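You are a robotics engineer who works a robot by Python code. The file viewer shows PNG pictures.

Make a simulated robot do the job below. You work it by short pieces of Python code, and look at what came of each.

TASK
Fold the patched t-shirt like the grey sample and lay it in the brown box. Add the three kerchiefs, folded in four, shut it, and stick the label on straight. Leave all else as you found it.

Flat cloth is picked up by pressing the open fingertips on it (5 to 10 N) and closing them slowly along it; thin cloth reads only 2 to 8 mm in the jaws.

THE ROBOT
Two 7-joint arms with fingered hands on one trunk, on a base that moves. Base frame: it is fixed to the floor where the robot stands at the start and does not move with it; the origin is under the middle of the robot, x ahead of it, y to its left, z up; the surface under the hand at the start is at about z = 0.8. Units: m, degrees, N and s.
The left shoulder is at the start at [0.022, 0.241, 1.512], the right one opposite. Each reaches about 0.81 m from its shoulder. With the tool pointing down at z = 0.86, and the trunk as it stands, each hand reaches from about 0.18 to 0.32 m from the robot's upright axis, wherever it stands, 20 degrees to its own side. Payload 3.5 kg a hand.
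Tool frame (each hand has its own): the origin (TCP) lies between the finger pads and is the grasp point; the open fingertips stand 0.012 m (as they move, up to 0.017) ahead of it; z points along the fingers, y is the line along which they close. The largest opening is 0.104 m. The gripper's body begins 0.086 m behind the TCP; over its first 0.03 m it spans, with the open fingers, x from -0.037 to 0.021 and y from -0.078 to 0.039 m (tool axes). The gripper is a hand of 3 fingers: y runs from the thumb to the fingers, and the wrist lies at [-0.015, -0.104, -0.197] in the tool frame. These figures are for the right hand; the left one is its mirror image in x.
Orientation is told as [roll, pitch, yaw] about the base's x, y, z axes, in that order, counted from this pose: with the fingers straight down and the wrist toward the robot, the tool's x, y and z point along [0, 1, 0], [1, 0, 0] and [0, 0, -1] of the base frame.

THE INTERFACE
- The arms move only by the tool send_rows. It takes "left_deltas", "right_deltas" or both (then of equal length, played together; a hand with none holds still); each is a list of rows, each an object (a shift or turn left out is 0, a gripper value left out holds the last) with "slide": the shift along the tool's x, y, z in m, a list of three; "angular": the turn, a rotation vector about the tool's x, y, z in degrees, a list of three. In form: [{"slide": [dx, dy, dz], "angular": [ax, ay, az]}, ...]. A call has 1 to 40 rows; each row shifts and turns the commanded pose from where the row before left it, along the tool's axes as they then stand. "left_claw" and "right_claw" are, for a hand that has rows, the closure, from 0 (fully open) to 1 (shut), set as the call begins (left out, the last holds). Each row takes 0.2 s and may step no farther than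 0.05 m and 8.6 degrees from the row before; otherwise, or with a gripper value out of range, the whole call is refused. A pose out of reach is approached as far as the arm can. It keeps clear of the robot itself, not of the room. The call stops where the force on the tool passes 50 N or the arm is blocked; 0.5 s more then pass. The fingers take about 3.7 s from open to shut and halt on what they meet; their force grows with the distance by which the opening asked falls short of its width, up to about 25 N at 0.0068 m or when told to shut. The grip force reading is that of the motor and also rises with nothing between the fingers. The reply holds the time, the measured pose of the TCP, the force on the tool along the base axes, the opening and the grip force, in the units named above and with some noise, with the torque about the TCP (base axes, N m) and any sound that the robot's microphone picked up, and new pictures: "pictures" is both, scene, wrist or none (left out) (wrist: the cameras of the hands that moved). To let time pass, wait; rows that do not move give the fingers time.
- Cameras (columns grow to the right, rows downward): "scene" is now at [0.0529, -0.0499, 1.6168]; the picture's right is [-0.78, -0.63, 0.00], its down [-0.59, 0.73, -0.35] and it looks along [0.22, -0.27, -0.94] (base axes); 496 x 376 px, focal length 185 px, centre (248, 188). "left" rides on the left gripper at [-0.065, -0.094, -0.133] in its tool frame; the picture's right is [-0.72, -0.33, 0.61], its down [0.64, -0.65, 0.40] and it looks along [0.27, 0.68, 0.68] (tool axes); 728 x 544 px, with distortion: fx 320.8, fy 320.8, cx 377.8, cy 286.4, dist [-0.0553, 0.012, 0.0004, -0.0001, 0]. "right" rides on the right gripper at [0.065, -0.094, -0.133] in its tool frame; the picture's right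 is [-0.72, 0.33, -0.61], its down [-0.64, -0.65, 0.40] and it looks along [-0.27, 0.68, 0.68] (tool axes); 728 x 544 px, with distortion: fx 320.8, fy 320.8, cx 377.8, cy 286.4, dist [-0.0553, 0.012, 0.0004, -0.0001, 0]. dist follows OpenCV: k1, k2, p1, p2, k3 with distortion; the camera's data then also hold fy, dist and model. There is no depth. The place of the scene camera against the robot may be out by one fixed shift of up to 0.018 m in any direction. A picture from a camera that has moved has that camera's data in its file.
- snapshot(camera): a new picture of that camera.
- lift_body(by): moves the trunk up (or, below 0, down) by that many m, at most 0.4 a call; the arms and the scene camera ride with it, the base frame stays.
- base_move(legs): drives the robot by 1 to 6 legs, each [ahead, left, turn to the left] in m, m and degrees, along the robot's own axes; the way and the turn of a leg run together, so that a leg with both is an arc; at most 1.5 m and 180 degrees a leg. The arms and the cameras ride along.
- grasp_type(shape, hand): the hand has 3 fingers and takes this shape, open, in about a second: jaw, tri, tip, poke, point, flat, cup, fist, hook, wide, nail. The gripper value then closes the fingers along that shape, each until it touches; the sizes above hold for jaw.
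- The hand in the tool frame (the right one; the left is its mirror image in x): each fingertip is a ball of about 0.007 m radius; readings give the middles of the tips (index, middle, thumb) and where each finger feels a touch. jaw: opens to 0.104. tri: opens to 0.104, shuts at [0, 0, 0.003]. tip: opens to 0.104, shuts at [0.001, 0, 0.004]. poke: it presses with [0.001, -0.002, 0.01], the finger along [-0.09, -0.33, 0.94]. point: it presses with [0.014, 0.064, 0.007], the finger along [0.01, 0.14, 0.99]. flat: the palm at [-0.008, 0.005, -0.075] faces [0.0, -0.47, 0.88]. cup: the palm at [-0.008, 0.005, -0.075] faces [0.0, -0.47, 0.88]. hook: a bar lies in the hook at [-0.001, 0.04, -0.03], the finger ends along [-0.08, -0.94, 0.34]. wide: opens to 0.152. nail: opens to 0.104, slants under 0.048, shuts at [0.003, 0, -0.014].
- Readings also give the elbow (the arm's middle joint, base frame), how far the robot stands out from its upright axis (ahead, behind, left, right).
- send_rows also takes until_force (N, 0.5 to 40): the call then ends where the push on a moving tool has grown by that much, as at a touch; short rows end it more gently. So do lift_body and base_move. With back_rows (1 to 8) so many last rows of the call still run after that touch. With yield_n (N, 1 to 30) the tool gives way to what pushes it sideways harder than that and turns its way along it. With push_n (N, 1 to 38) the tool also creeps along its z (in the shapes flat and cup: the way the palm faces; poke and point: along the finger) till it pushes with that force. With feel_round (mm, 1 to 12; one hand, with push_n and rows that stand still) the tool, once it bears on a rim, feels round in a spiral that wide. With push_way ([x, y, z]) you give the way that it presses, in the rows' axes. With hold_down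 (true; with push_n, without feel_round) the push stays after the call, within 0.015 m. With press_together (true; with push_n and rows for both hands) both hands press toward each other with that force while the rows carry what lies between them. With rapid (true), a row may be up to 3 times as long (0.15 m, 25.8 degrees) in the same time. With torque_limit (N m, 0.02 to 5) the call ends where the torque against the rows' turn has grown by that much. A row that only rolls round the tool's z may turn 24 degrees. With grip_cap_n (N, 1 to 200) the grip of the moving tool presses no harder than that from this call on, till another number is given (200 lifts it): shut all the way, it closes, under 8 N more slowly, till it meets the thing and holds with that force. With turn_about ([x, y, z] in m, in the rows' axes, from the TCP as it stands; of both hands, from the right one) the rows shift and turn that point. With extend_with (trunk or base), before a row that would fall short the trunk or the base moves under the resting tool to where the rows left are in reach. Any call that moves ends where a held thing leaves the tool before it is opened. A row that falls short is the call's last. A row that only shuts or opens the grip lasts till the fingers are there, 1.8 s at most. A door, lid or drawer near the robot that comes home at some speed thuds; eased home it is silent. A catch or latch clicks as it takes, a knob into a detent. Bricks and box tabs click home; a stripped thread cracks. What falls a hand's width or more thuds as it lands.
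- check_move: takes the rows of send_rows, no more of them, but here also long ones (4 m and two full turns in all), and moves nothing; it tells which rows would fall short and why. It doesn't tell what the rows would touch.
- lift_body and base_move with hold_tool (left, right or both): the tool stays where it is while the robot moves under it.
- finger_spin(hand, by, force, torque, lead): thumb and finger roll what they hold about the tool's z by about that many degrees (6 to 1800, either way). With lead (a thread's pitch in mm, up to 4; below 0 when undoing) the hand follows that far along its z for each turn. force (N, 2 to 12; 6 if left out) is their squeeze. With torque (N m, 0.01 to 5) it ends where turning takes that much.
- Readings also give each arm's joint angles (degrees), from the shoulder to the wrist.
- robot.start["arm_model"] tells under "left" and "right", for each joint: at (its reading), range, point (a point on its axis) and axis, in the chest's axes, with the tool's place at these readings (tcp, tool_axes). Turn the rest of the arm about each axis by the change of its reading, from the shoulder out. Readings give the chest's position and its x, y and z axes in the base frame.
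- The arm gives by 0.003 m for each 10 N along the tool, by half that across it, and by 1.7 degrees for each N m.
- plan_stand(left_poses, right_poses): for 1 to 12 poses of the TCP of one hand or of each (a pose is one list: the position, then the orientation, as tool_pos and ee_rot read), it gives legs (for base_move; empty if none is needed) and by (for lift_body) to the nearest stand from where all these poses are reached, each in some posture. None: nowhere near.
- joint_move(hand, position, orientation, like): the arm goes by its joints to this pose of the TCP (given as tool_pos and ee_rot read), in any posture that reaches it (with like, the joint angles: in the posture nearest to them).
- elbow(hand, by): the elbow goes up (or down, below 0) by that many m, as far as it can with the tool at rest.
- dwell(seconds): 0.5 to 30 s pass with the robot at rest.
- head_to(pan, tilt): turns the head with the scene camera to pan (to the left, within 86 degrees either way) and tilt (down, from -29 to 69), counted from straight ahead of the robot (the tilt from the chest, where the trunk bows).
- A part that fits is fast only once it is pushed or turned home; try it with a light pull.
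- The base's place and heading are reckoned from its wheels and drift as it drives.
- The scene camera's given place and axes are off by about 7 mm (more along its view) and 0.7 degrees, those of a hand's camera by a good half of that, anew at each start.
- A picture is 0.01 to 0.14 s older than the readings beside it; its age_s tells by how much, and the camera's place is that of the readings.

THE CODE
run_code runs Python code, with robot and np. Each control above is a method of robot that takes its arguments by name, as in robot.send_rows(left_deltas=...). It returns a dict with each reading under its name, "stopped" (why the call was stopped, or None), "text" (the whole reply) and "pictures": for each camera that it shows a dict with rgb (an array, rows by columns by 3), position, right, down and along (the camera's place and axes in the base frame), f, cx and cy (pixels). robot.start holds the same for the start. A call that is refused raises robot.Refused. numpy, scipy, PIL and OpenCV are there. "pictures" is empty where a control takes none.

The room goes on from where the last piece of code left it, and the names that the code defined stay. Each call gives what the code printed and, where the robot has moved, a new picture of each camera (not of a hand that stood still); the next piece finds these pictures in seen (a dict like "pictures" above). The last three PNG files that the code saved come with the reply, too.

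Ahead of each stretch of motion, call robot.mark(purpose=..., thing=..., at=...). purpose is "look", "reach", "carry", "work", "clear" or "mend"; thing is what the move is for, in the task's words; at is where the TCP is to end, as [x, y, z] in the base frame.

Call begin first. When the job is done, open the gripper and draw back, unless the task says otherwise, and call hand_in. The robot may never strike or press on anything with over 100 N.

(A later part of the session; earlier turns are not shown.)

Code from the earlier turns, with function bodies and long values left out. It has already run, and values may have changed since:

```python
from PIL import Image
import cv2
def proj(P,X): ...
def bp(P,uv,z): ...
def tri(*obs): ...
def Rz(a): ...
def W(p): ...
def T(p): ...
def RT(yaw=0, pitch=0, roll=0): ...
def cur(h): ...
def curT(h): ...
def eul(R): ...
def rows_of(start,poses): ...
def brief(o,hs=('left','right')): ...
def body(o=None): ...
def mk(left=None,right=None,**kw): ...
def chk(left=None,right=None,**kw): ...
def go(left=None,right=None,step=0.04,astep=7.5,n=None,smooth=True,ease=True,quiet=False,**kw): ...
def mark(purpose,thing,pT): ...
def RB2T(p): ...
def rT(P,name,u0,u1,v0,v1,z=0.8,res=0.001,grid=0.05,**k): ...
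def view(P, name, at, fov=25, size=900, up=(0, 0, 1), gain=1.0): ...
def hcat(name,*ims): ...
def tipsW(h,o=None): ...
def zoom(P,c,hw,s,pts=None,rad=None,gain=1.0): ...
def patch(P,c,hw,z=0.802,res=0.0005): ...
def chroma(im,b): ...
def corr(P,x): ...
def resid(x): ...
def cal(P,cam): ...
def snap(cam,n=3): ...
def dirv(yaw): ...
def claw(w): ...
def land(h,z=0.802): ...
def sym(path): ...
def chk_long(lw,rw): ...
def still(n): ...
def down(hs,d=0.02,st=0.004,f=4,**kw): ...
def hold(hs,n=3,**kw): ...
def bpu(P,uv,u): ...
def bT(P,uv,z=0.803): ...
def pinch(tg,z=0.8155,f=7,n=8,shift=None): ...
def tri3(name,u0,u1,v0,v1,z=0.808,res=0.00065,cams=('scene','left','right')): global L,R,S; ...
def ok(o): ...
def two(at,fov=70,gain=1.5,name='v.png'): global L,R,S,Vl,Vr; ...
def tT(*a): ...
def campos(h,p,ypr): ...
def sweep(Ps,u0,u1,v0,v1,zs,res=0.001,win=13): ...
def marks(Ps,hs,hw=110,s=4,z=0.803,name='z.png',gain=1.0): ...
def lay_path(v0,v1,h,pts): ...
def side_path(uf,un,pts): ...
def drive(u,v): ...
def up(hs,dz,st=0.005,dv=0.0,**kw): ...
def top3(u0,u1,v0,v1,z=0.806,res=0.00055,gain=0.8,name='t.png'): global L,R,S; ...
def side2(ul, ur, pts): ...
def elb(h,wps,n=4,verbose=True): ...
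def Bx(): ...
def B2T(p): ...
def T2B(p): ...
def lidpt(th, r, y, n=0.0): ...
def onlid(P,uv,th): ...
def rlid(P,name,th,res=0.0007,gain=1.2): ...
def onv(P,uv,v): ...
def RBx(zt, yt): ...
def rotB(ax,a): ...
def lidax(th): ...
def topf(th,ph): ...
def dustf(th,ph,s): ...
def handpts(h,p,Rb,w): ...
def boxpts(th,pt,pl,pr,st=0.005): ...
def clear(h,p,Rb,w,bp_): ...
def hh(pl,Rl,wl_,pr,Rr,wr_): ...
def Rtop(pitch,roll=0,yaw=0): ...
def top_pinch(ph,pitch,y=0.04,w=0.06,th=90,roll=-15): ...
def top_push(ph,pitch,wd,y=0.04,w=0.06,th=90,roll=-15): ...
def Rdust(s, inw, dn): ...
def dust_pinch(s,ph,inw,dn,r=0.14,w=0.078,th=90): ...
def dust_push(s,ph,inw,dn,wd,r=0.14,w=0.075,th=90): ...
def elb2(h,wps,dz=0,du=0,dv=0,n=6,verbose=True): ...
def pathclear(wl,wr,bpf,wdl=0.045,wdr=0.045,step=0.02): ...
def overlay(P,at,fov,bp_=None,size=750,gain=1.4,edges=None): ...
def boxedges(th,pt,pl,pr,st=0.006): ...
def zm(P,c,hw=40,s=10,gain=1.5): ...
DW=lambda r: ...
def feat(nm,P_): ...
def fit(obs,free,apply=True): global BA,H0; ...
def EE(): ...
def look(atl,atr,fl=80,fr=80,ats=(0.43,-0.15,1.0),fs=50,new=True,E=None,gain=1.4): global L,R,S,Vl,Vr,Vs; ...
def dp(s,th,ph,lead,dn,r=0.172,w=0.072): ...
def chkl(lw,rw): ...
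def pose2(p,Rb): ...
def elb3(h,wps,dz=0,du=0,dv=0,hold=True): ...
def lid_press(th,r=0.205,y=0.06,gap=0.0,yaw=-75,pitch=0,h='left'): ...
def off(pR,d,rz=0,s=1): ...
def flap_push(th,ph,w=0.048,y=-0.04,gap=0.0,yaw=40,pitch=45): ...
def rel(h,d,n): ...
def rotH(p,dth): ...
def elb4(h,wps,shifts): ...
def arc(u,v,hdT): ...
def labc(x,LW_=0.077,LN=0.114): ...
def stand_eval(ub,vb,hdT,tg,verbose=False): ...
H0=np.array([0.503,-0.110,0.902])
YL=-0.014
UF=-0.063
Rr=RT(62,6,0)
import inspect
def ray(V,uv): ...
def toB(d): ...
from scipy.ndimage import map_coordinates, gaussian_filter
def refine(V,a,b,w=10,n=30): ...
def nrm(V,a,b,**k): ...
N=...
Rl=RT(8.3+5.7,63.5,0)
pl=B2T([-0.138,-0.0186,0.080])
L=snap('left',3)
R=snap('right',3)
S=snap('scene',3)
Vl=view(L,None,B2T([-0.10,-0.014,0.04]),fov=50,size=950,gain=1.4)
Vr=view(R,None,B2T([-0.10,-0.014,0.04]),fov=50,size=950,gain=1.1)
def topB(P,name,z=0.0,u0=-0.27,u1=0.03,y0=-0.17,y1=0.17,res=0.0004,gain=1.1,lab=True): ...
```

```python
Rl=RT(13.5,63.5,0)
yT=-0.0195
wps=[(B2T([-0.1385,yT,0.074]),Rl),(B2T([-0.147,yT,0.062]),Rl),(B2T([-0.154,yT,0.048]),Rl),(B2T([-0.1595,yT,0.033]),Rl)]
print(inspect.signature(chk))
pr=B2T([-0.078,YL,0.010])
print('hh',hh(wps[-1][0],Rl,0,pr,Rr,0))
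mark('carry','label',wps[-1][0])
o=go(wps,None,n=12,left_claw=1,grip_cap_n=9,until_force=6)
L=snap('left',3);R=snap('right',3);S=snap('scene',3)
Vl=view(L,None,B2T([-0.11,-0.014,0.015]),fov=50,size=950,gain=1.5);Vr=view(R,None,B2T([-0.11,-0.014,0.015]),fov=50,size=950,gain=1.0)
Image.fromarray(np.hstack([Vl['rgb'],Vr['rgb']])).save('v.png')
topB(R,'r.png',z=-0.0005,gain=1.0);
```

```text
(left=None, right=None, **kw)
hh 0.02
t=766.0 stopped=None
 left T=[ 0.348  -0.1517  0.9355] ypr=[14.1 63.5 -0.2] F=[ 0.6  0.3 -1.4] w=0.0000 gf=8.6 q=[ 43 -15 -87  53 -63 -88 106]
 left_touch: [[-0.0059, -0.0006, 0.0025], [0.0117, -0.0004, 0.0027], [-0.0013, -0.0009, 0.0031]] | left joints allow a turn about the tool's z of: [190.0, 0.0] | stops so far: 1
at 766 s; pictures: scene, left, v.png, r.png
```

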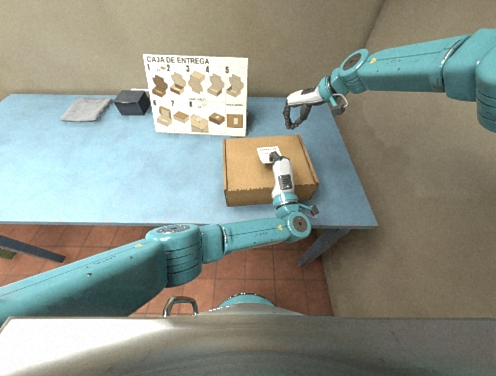

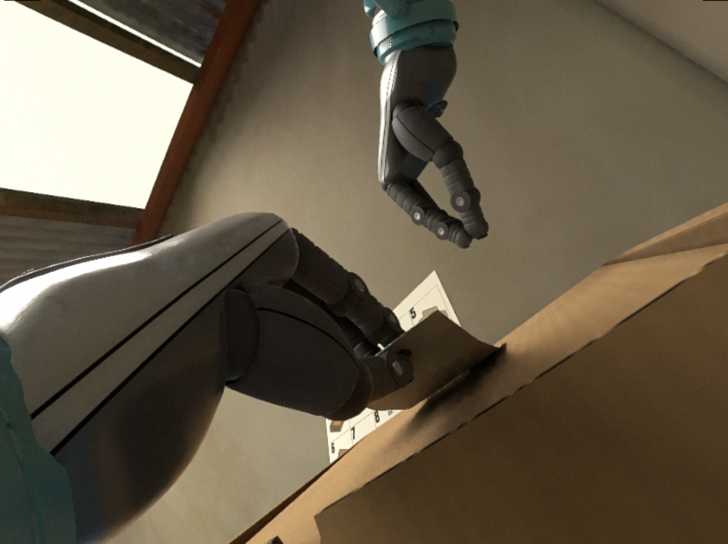

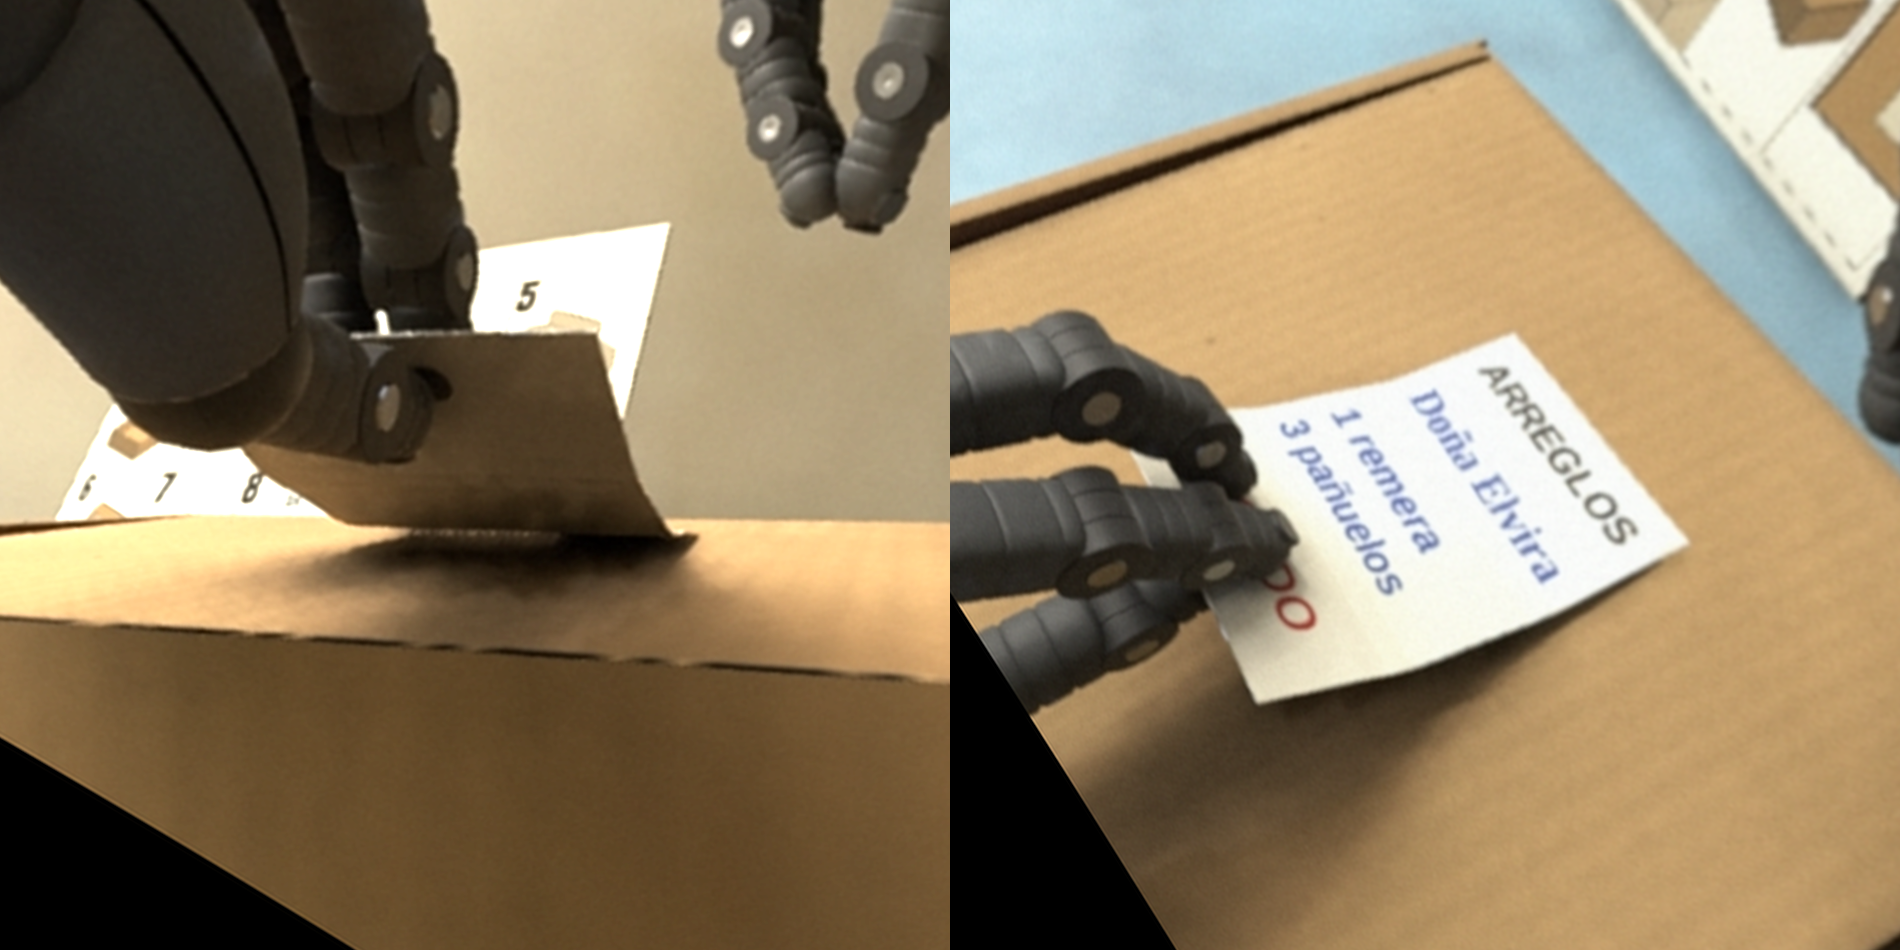

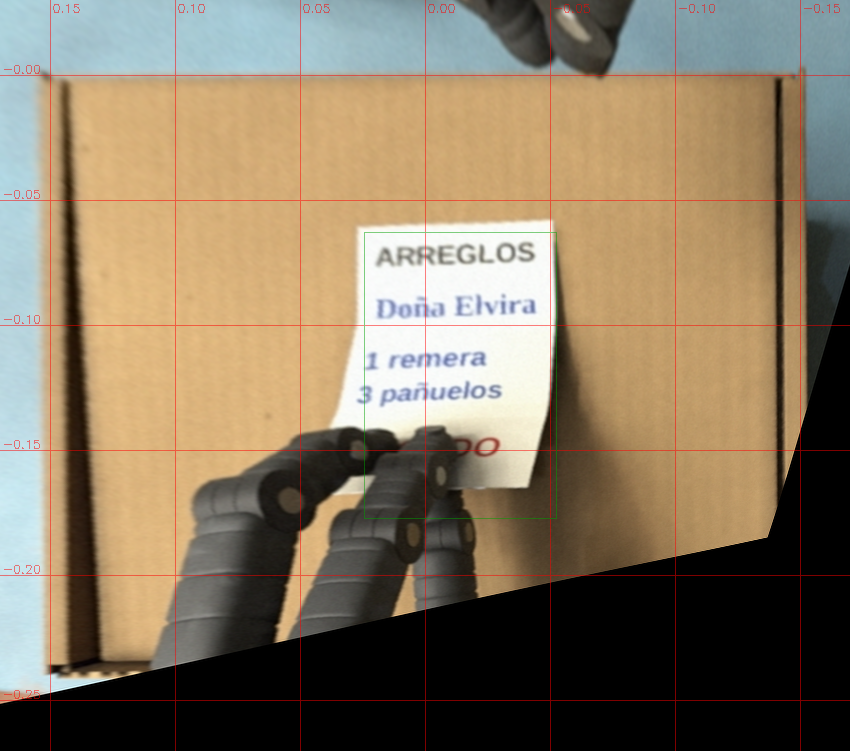

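```python
am=robot.start['arm_model']['left']
print([j['range'] for j in (am['joints'] if 'joints' in am else am)] if True else '')
img,raw=topB(R,None,z=-0.002,gain=1.0)
def ang(raw,a,b,w=6):
    p,q,e=refine(dict(rgb=raw),a,b,w=w); d=q-p
    if abs(d[0])>abs(d[1]): return round(float(np.degrees(np.arctan(-d[1]/d[0]))),2),round(e,2),np.round((p+q)/2,1)
    return round(float(np.degrees(np.arctan(d[0]/d[1]))),2),round(e,2),np.round((p+q)/2,1)
print('ccw: far',ang(raw,(358,225),(553,218)),'near',ang(raw,(460,488),(527,486)),'rear',ang(raw,(100,76),(500,73),8),'right wall',ang(raw,(805,90),(807,200)),'R edge',ang(raw,(554,222),(557,290)),'L edge',ang(raw,(356,230),(356,300)))
i2,raw2=topB(S,'s.png',z=-0.002,gain=1.0)
Image.fromarray(img).save('r.png')
print(T2B(T(R['position'])),T2B(T(L['position'])))
print(tT((Vl,np.array([696.,535])),(Vr,np.array([1690-950.,543]))))
print(chk([(B2T([-0.1595,yT+0.0028,0.032]),RT(12.3,63.5,0))]))
```

```text
Traceback (most recent call last):
  File "code250", line 2, in <module>
    print([j['range'] for j in (am['joints'] if 'joints' in am else am)] if True else '')
           ~^^^^^^^^^
TypeError: string indices must be integers, not 'str'
at 766 s; pictures: none, as the robot has not moved
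```

```python
print(am.keys(), am.get('range'))
img,raw=topB(R,None,z=-0.002,gain=1.0)
def ang(raw,a,b,w=6):
    p,q,e=refine(dict(rgb=raw),a,b,w=w); d=q-p
    if abs(d[0])>abs(d[1]): return round(float(np.degrees(np.arctan(-d[1]/d[0]))),2),round(e,2),np.round((p+q)/2,1)
    return round(float(np.degrees(np.arctan(d[0]/d[1]))),2),round(e,2),np.round((p+q)/2,1)
print('ccw: far',ang(raw,(358,225),(553,218)),'near',ang(raw,(460,488),(527,486)),'rear',ang(raw,(100,76),(500,73),8),'right wall',ang(raw,(805,90),(807,200)),'R edge',ang(raw,(554,222),(557,290)),'L edge',ang(raw,(356,230),(356,300)))
i2,raw2=topB(S,'s.png',z=-0.002,gain=1.0)
Image.fromarray(img).save('r.png')
print(T2B(T(R['position'])),T2B(T(L['position'])))
r_=tT((Vl,np.array([696.,535])),(Vr,np.array([1690-950.,543])));print(T2B(r_[0]),r_[1])
print(chk([(B2T([-0.1595,yT+0.0028,0.032]),RT(12.3,63.5,0))]))
```

```text
dict_keys(['at', 'range', 'point', 'axis', 'slides', 'tcp', 'tool_axes']) [[-66.0, 170.0], [-23.0, 147.0], [-147.0, 147.0], [2.0, 144.0], [-164.0, 164.0], [-115.0, 115.0], [-172.0, 172.0]]
ccw: far (1.87, np.float64(0.29), array([454.6, 221.5])) near (1.89, np.float64(0.47), array([494.1, 488.1])) rear (0.3, np.float64(0.38), array([300.,  72.])) right wall (0.27, np.float64(0.15), array([806.5, 141.6])) R edge (2.3, np.float64(0.16), array([552.5, 256.1])) L edge (-0.23, np.float64(0.12), array([354.5, 265. ]))
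[-0.1724 -0.1339  0.2079] [-0.3093 -0.0999  0.0136]
[-0.2747 -0.1772  0.0618] [array([-10696., -10535.]), array([-1287.7,  2157.6])]
1 rows: every row is in reach
left fingertips at the last pose, as now bent (base frame): [[0.262, -0.283, 0.935], [0.266, -0.266, 0.936], [0.257, -0.275, 0.926]]
{'stopped': None, 'text': 'every row is in reach\nleft fingertips at the last pose, as now bent (base frame): [[0.262, -0.283, 0.935], [0.266, -0.266, 0.936], [0.257, -0.275, 0.926]]', 'every row is in reach': '', 'left fingertips at the last pose, as now bent (base frame)': [[0.262, -0.283, 0.935], [0.266, -0.266, 0.936], [0.257, -0.275, 0.926]], 'pictures': {}}
at 766 s; pictures: scene, s.png, r.png
```

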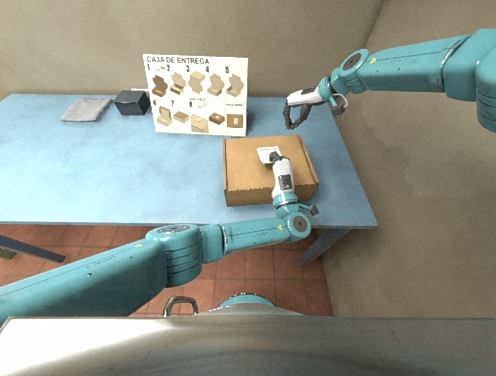

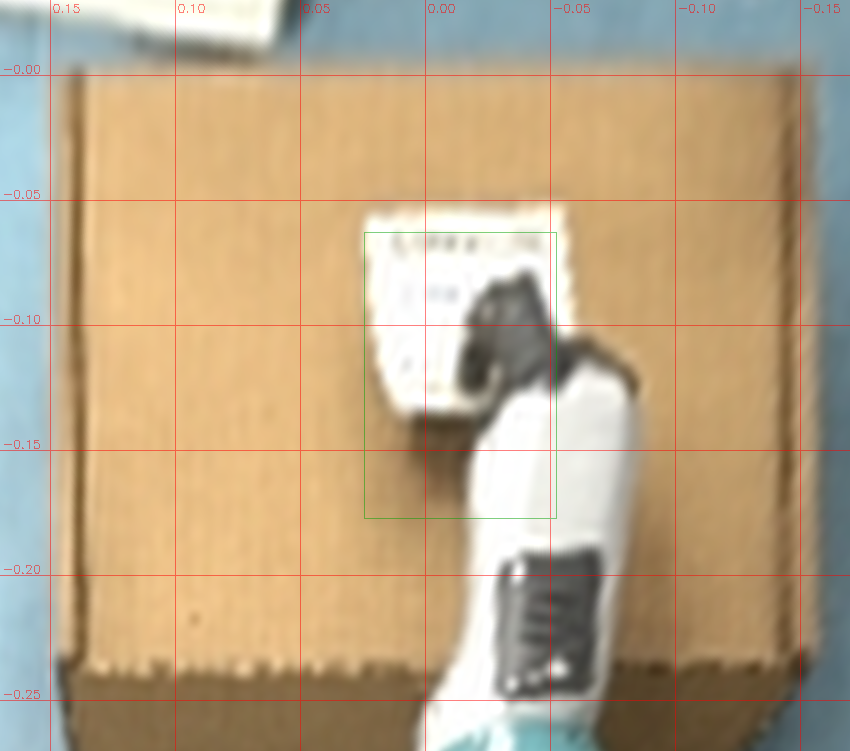

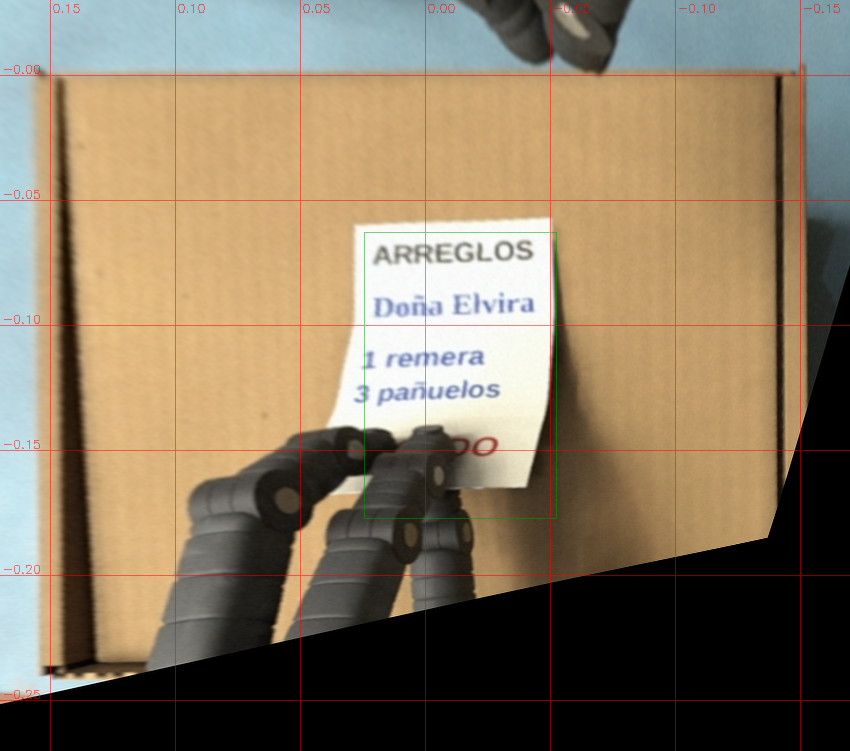

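```python
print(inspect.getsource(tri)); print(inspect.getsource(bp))
Rl=RT(12.3,63.5,0)
pl=B2T([-0.160,yT+0.0026,0.032]); pr=B2T([-0.076,-0.012,0.024])
print('hh',hh(pl,Rl,0,pr,Rr,0), 'elbow',elb2('right',[(pr,Rr)]))
mark('reach','label',pr)
o=go([(pl,Rl)],[(B2T([-0.066,-0.035,0.055]),Rr),(pr,Rr)],n=8,left_claw=1,right_claw=1)
L=snap('left',3);R=snap('right',3);S=snap('scene',3)
Vl=view(L,None,B2T([-0.11,-0.014,0.015]),fov=50,size=950,gain=1.5);Vr=view(R,None,B2T([-0.11,-0.014,0.015]),fov=60,size=950,gain=1.0)
Image.fromarray(np.hstack([Vl['rgb'],Vr['rgb']])).save('v.png')
img,raw=topB(R,'r.png',z=0.0,gain=1.0)
```

```text
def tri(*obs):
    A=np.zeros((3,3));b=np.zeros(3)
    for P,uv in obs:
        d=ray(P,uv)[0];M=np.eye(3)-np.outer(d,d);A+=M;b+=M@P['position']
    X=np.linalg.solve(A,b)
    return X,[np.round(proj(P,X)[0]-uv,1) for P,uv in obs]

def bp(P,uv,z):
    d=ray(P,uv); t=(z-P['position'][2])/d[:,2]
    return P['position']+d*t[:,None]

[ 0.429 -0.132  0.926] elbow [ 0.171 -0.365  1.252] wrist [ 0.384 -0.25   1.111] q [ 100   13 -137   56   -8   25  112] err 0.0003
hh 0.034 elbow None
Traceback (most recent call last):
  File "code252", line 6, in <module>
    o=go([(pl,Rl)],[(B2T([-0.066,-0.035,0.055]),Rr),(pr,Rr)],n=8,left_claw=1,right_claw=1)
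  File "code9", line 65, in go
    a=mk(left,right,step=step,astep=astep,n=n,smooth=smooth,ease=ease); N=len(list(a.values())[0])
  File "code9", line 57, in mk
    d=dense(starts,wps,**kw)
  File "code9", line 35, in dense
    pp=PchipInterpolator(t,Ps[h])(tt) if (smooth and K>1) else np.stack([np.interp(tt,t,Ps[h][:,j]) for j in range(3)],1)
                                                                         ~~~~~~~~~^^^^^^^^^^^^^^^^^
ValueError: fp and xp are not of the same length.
at 766 s; pictures: none, as the robot has not moved
```

```python
def ray(P,uv):
    uv=np.atleast_2d(np.array(uv,float)); fy=P.get('fy',P['f']) or P['f']
    x=np.stack([(uv[:,0]-P['cx'])/P['f'],(uv[:,1]-P['cy'])/fy],1)
    if P.get('dist') is not None: x=cv2.undistortPoints(x.reshape(-1,1,2),np.eye(3),np.array(P['dist'],float)).reshape(-1,2)
    d=P['along']+x[:,:1]*P['right']+x[:,1:]*P['down']; return d/np.linalg.norm(d,axis=1)[:,None]
def nrm(V,a,b,**k):
    p,q,e=refine(V,a,b,**k); n_=np.cross(toB(ray(V,p)[0]),toB(ray(V,q)[0])); return n_/np.linalg.norm(n_),e
print('test',proj(R,R['position']+ray(R,[[100,80],[600,500]])))
mark('reach','label',pr)
o=go([(pl,Rl),(pl,Rl)],[(B2T([-0.066,-0.035,0.055]),Rr),(pr,Rr)],n=8,left_claw=1,right_claw=1)
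L=snap('left',3);R=snap('right',3);S=snap('scene',3)
Vl=view(L,None,B2T([-0.11,-0.014,0.015]),fov=50,size=950,gain=1.5);Vr=view(R,None,B2T([-0.11,-0.014,0.015]),fov=60,size=950,gain=1.0)
Image.fromarray(np.hstack([Vl['rgb'],Vr['rgb']])).save('v.png')
img,raw=topB(R,'r.png',z=0.0,gain=1.0)
```

```text
test [[ 99.9539  79.9549]
 [600.0321 500.0592]]
t=768.1 stopped=None
 left T=[ 0.3472 -0.1492  0.9337] ypr=[12.4 63.5 -0.1] F=[ 0.6  0.4 -2.2] w=0.0000 gf=9.4 q=[ 43 -13 -87  56 -63 -88 106]
 right T=[ 0.4295 -0.1328  0.9257] ypr=[62.   5.8  0.2] F=[ 0.9 -0.1  0.9] w=0.0000 gf=3.1 q=[  97   15 -130   56  -20   26  120]
 left_touch: [[-0.0058, -0.0011, 0.0037], [0.0128, -0.0002, 0.0029], [-0.0008, -0.0008, 0.0032]] | left joints allow a turn about the tool's z of: [200.0, 0.0] | right joints allow a turn about the tool's z of: [20.0, -20.0] | stops so far: 1
at 768 s; pictures: scene, right, v.png, r.png
```

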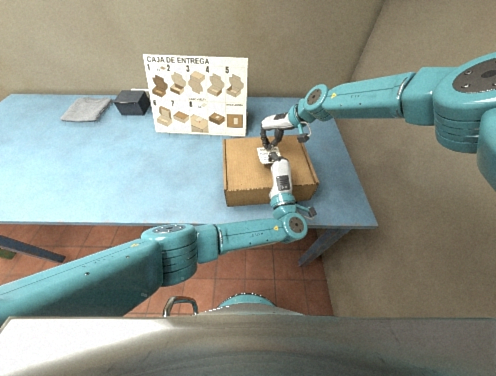

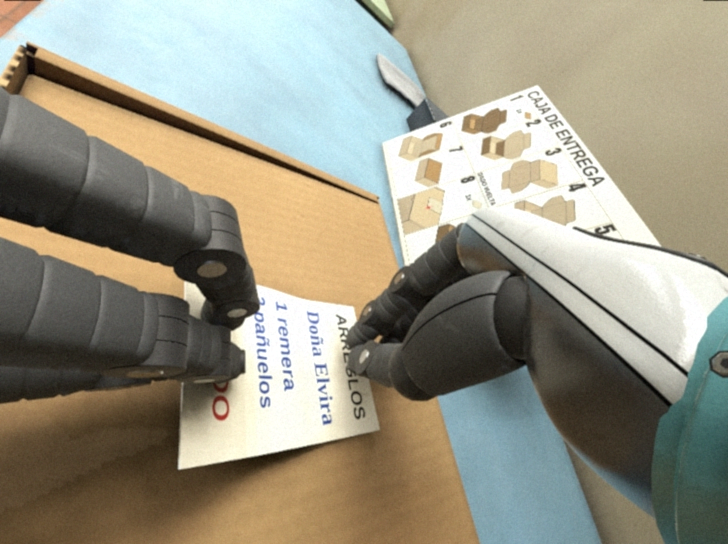

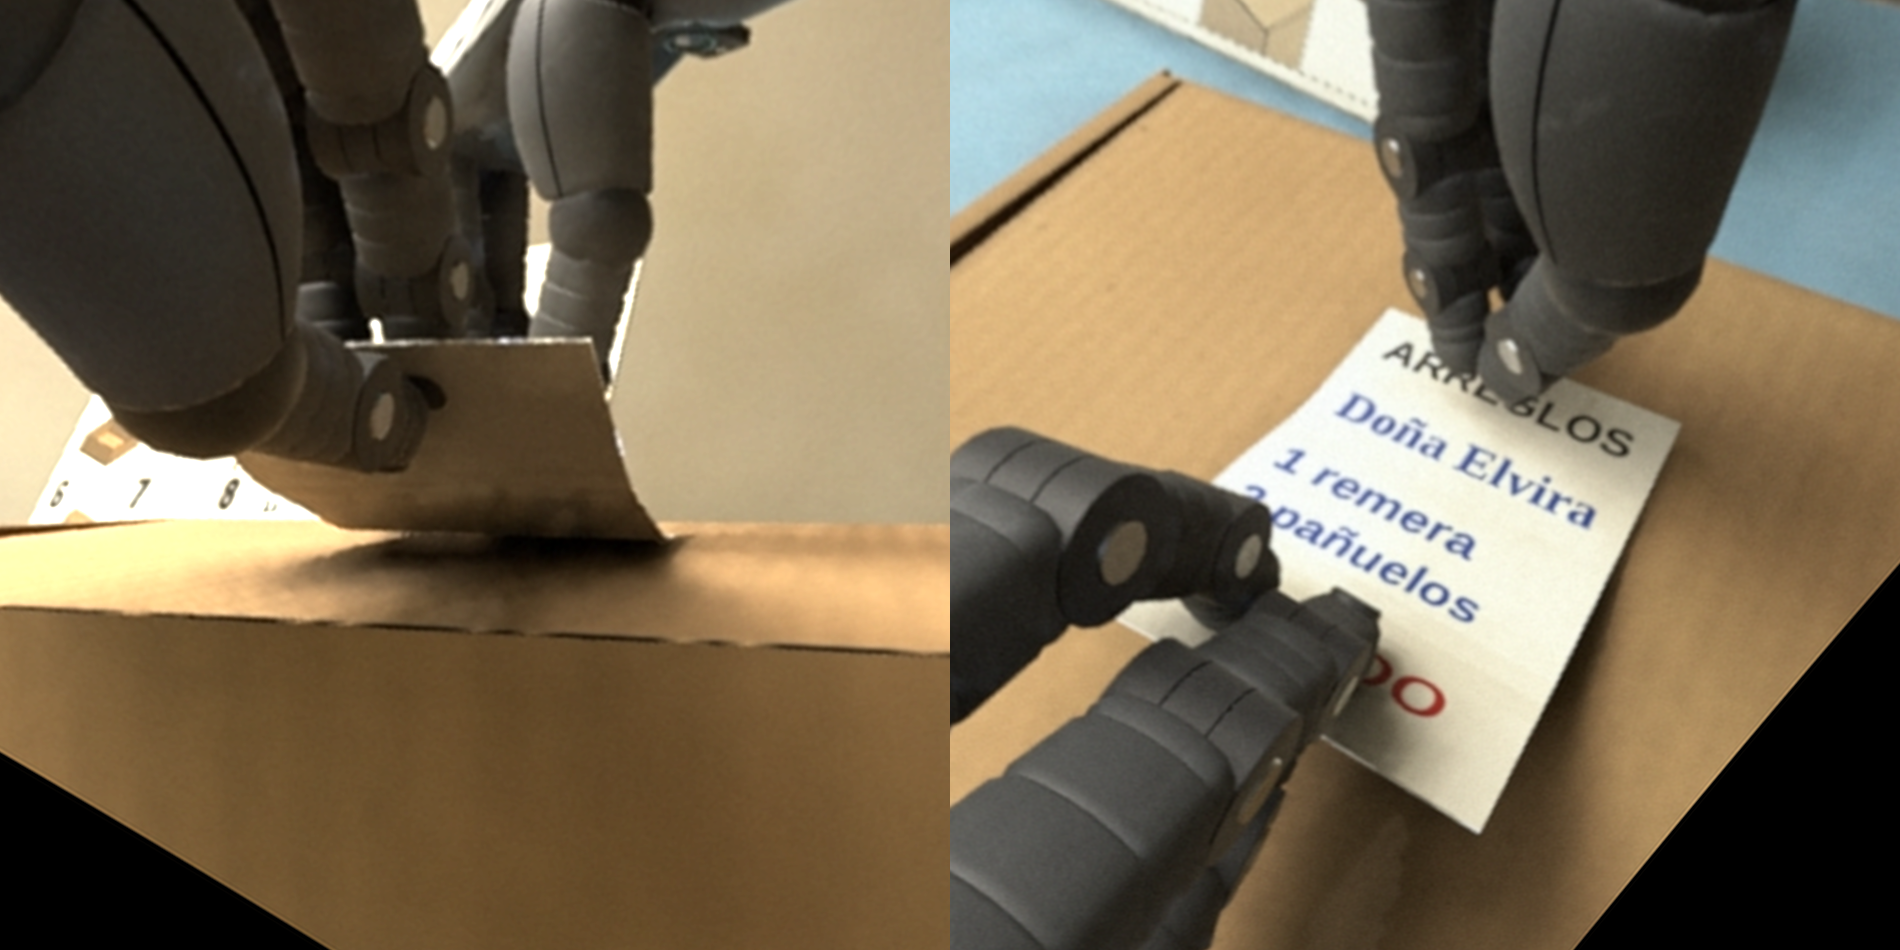

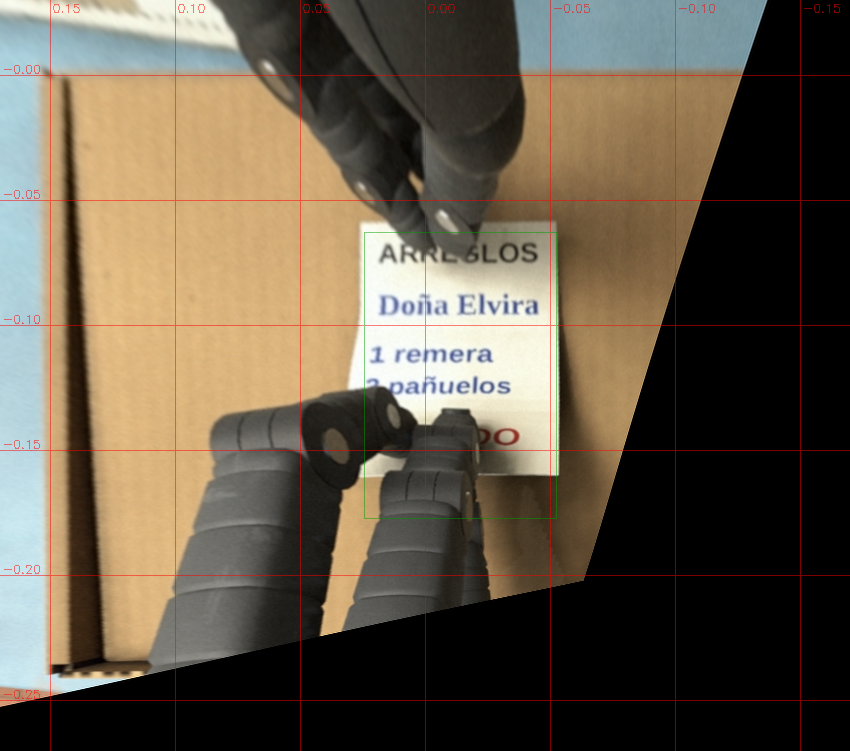

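```python
mark('work','label',B2T([-0.076,-0.012,0.008]))
o=down(['right'],d=0.021,st=0.003,f=5,right_claw=1)
print(T2B(curT('right')), o.get('sound'))
print(o['text'][-600:])
L=snap('left',3);R=snap('right',3);S=snap('scene',3)
Vl=view(L,None,B2T([-0.11,-0.014,0.015]),fov=50,size=950,gain=1.5);Vr=view(R,None,B2T([-0.11,-0.014,0.015]),fov=60,size=950,gain=1.0)
Image.fromarray(np.hstack([Vl['rgb'],Vr['rgb']])).save('v.png')
img,raw=topB(R,'r.png',z=0.0,gain=1.0)
```

```text
t=769.9 stopped=stopped in row 6 (right hand): the force on the tool changed by as much as was asked; the commanded pose now lies on the row's line, as far along as the tool got
 right T=[ 0.4296 -0.1328  0.9155] ypr=[62.   5.8  0.2] F=[0.4 0.2 0.7] w=0.0000 gf=6.8 q=[  95   14 -129   54  -20   26  119]
 left_touch: [[-0.0069, -0.0011, 0.0023], [0.0119, -0.0016, 0.0025], [-0.0013, -0.0018, 0.0028]] | right joints allow a turn about the tool's z of: [20.0, -20.0] | stops so far: 1 | stopped in row 6 (right hand): the force on the tool changed by as much as was asked; the commanded pose now lies on the row's line, as far along as the tool got
[-0.0758 -0.0124  0.0135] None
, -129.3, 54.2, -20.4, 26.3, 119.1]
right_elbow: [0.007, -0.407, 1.233]
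right joints allow a turn about the tool's z of: [20.0, -20.0]
trunk travel left (down, up): [-0.347, 0.407]
robot x, y, heading: [-0.215, -0.0079, -21.2]
stands out: [0.66, 0.24, 0.3, 0.37]
chest position: [-0.1839, -0.0191, 1.2529]
chest axes: [[0.929, -0.3583, -0.0927], [0.3598, 0.933, 0.0], [0.0865, -0.0334, 0.9957]]
head pan, tilt: [0.1, 55.1]
stops so far: 1
stopped in row 6 (right hand): the force on the tool changed by as much as was asked; the commanded pose now lies on the row's line, as far along as the tool got
at 770 s; pictures: scene, right, v.png, r.png
```

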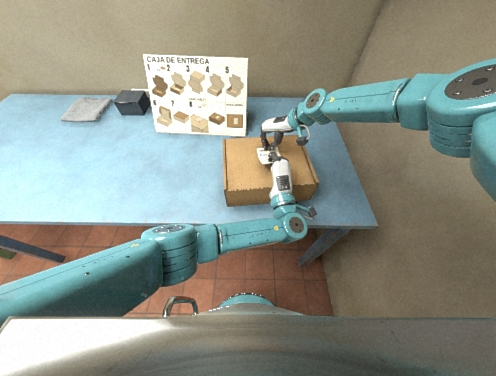

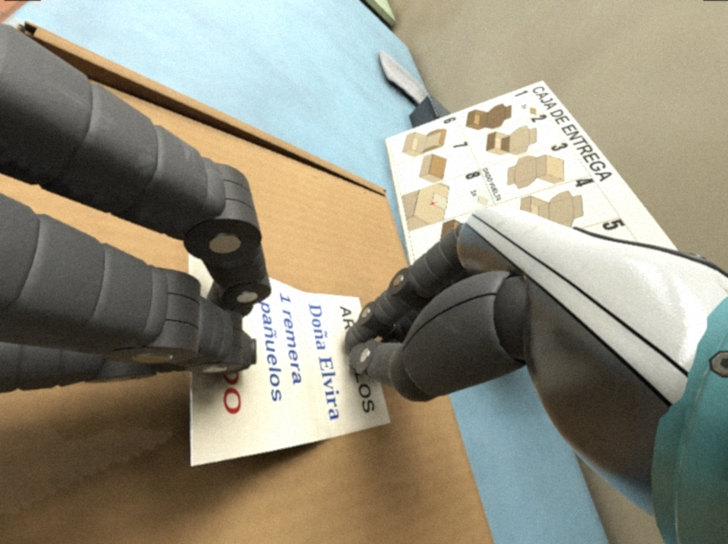

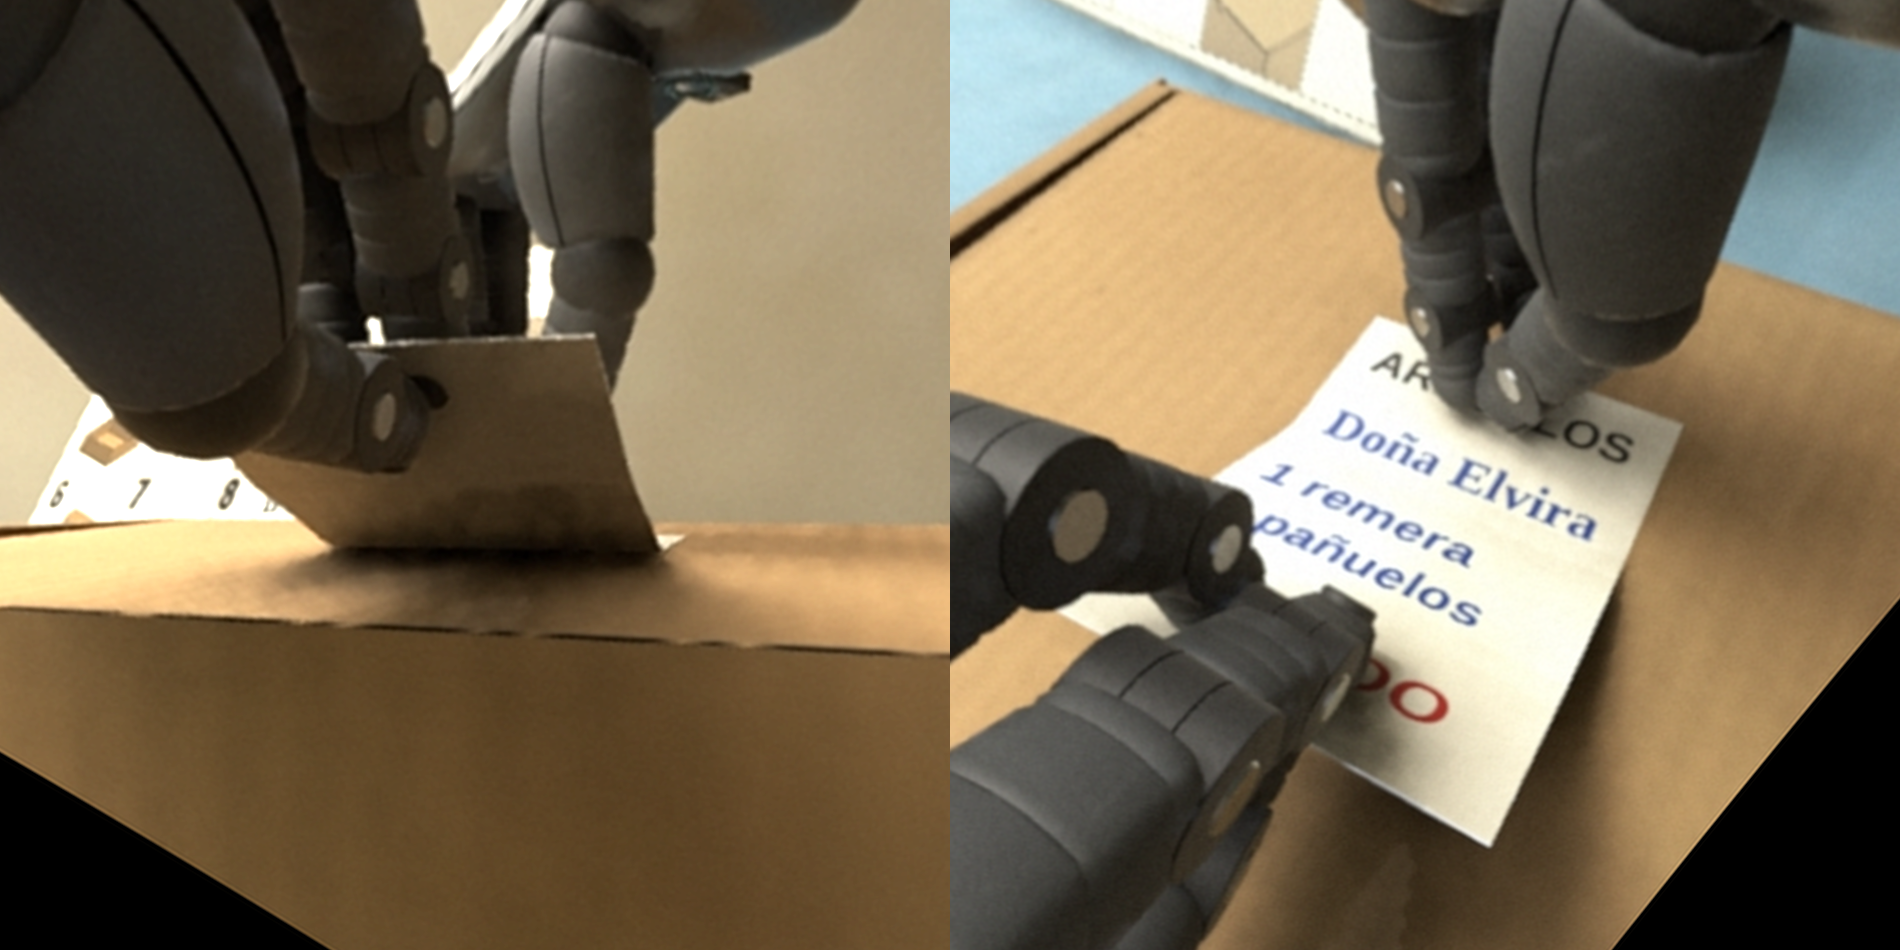

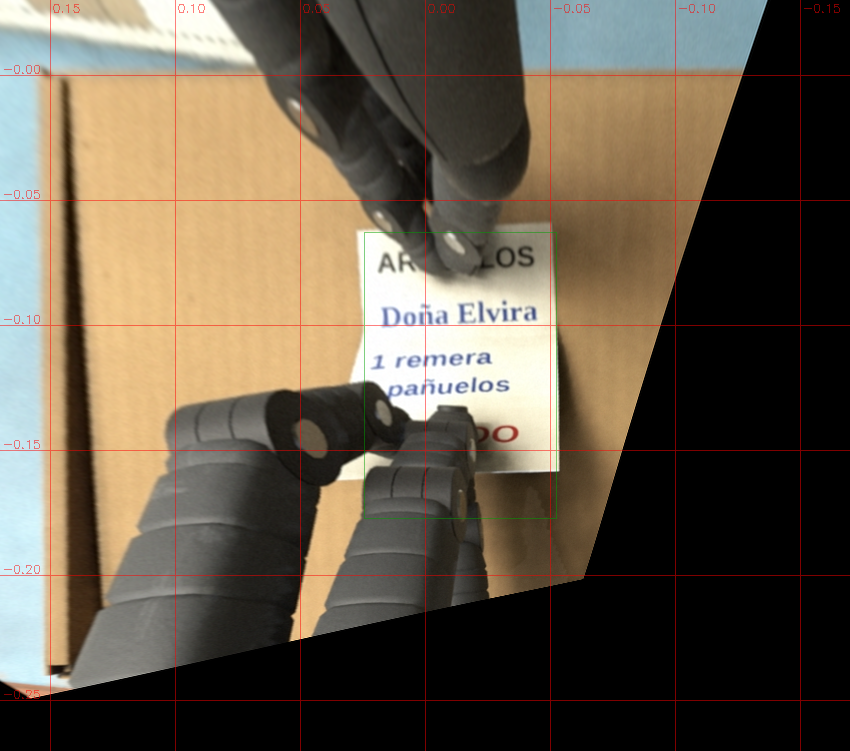

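```python
print('before: far',ang(raw,(500,225),(550,223),4),'near',ang(raw,(480,473),(557,471),4),'rear',ang(raw,(560,70),(720,70),6),ang(raw,(90,72),(250,72),6))
Rl=RT(10.3,63.5,0)
pl=B2T([-0.160,yT+0.0056,0.0315])
mark('work','label',pl)
o=go([(pl,Rl)],None,n=4,left_claw=1)
L=snap('left',3);R=snap('right',3)
Vl=view(L,None,B2T([-0.11,-0.014,0.015]),fov=50,size=950,gain=1.5);Vr=view(R,None,B2T([-0.11,-0.014,0.015]),fov=60,size=950,gain=1.0)
Image.fromarray(np.hstack([Vl['rgb'],Vr['rgb']])).save('v.png')
img,raw=topB(R,'r.png',z=0.0,gain=1.0)
print('after: far',ang(raw,(500,225),(550,223),6),'near',ang(raw,(480,473),(552,471),8),'rear',ang(raw,(560,70),(720,70),6),ang(raw,(90,72),(250,72),6))
```

```text
before: far (2.65, np.float64(0.09), array([525. , 223.6])) near (2.28, np.float64(0.14), array([520.9, 472.8])) rear (0.2, np.float64(0.24), array([641.1,  69.9])) (-0.23, np.float64(0.51), array([165. ,  71.8]))
t=771.2 stopped=None
 left T=[ 0.3469 -0.1462  0.9336] ypr=[10.5 63.5  0. ] F=[ 1.1 -0.1 -1.8] w=0.0000 gf=8.7 q=[ 43 -11 -88  59 -63 -86 106]
 left_touch: [[-0.0072, -0.0006, 0.0031], [0.0116, -0.0008, 0.0027], [-0.0011, -0.0001, 0.0029]] | left joints allow a turn about the tool's z of: [200.0, 0.0] | stops so far: 1
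after: far (1.09, np.float64(0.13), array([525. , 223.8])) near (0.33, np.float64(0.17), array([516. , 473.3])) rear (0.29, np.float64(0.29), array([642.3,  69.4])) (-0.26, np.float64(0.43), array([170.7,  71.3]))
at 771 s; pictures: scene, v.png, r.png
```

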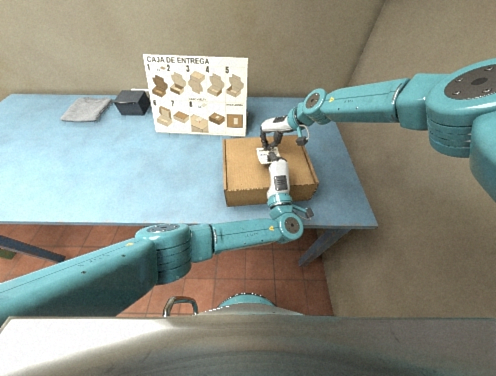

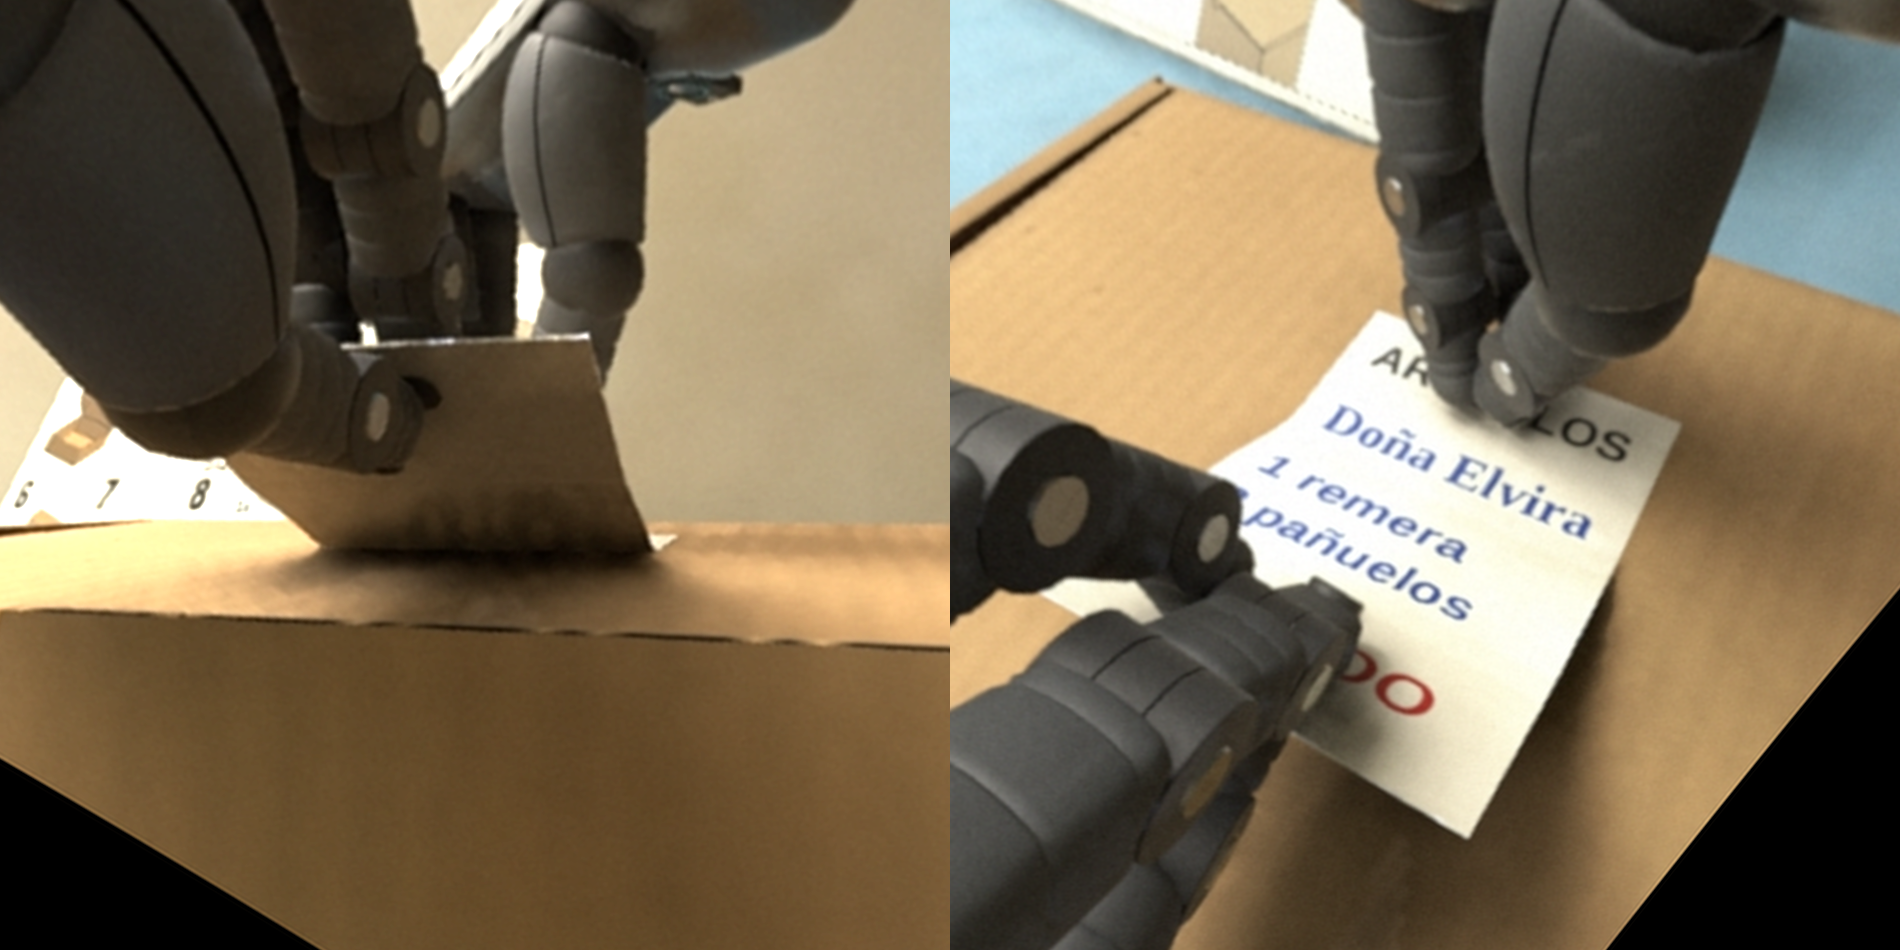

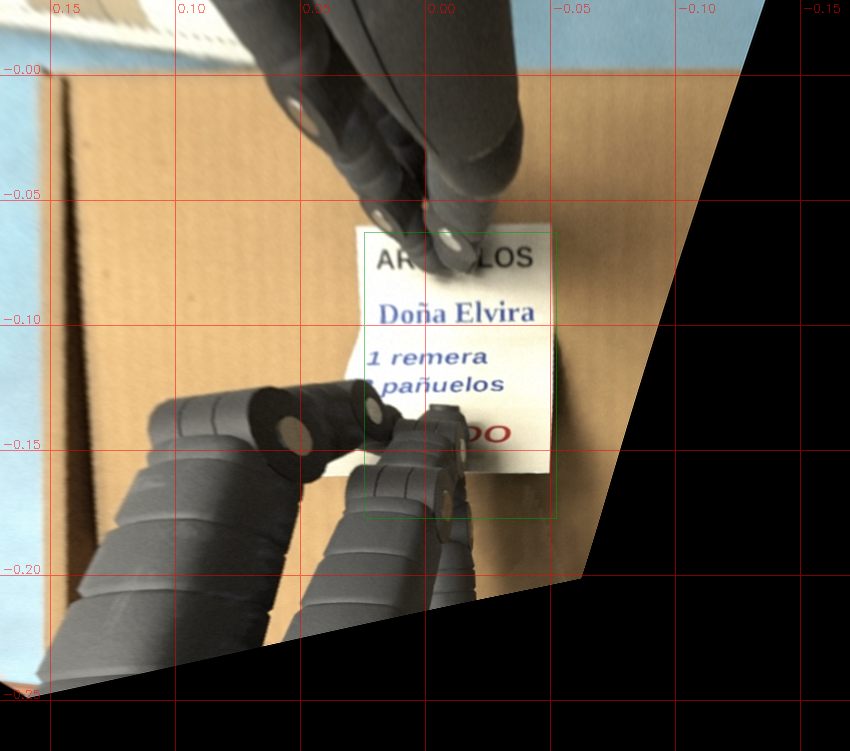

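```python
mark('work','label',B2T([-0.076,-0.012,0.010]))
o=hold(['right'],n=7,push_n=7,hold_down=True,right_claw=1)
print(T2B(curT('right')))
R=snap('right',3)
img,raw=topB(R,'r.png',z=0.0,gain=1.0)
print('after: far',ang(raw,(500,225),(550,223),6),'near',ang(raw,(480,473),(548,471),8),'rear',ang(raw,(560,70),(720,70),6),ang(raw,(90,72),(250,72),6))
print(o['text'][:900])
```

```text
t=773.2 stopped=None
 right T=[ 0.43   -0.1311  0.9157] ypr=[61.9  5.9  0.2] F=[-0.4  1.   5.9] w=0.0000 gf=2.5 q=[  95   14 -129   54  -20   26  119]
 left_mean force: [1.64, -0.86, -2.28] | left_touch: [[-0.0072, -0.0008, 0.0034], [0.0122, -0.0007, 0.0029], [-0.0003, -0.0011, 0.0028]] | right_mean force: [-0.98, 0.0, 6.21] | right_still pressing with: 7 | right_touch: [-, -, [0.0017, -0.0056, 0.007]] | right joints allow a turn about the tool's z of: [20.0, -20.0] | stops so far: 1
[-0.0753 -0.0108  0.0137]
after: far (0.57, np.float64(0.17), array([525. , 224.8])) near (0.64, np.float64(0.21), array([514.1, 475. ])) rear (0.25, np.float64(0.2), array([640.,  70.])) (-0.17, np.float64(0.59), array([170. ,  71.6]))
clock: 773.2
left_tool_pos: [0.2587, -0.2733, 0.9337]
left_ee_rot: [0.0, -63.5, -13.2]
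left_wrist_force: [1.1, -1.3, -2.4]
left_mean force: [1.64, -0.86, -2.28]
left_wrist_torque: [-0.07, -0.27, 0.03]
left_width: 0.0
left_finger_force: 9.3
left_shape: jaw
left_fingertips: [[-0.0069, 0.0045, 0.0036], [0.0105, 0.0052, 0.0035], [-0.001, -0.0071, 0.002]]
left_touch: [[-0.0072, -0.0008, 0.0034], [0.0122, -0.0007, 0.0029], [-0.0003, -0.0011, 0.0028]]
left_joint angles: [42.8, -10.6, -87.6, 58.9, -63.3, -86.4, 105.8]
left_elbow: [0.058, 0.056, 1.021]
right_tool_pos: [0.341, -0.2929, 0.9157]
right_ee_rot: [0.2, -5.9, 38.2]
right_wrist_force: [0.1, 1.1, 5.9]
right_mean force: [-0.98, 0.0, 6.21]
right_still pressing with: 7
right_wrist_torque: [0.03, 0.13, 0.03]
right_width: 0.0
right_finger_force: 2.5
right_shape: jaw
right_fingertips: [[0.0067, 0.0022, 0.0039], [-0.0101, 0.0017, 0.0024], [-0.000
at 773 s; pictures: scene, r.png
```

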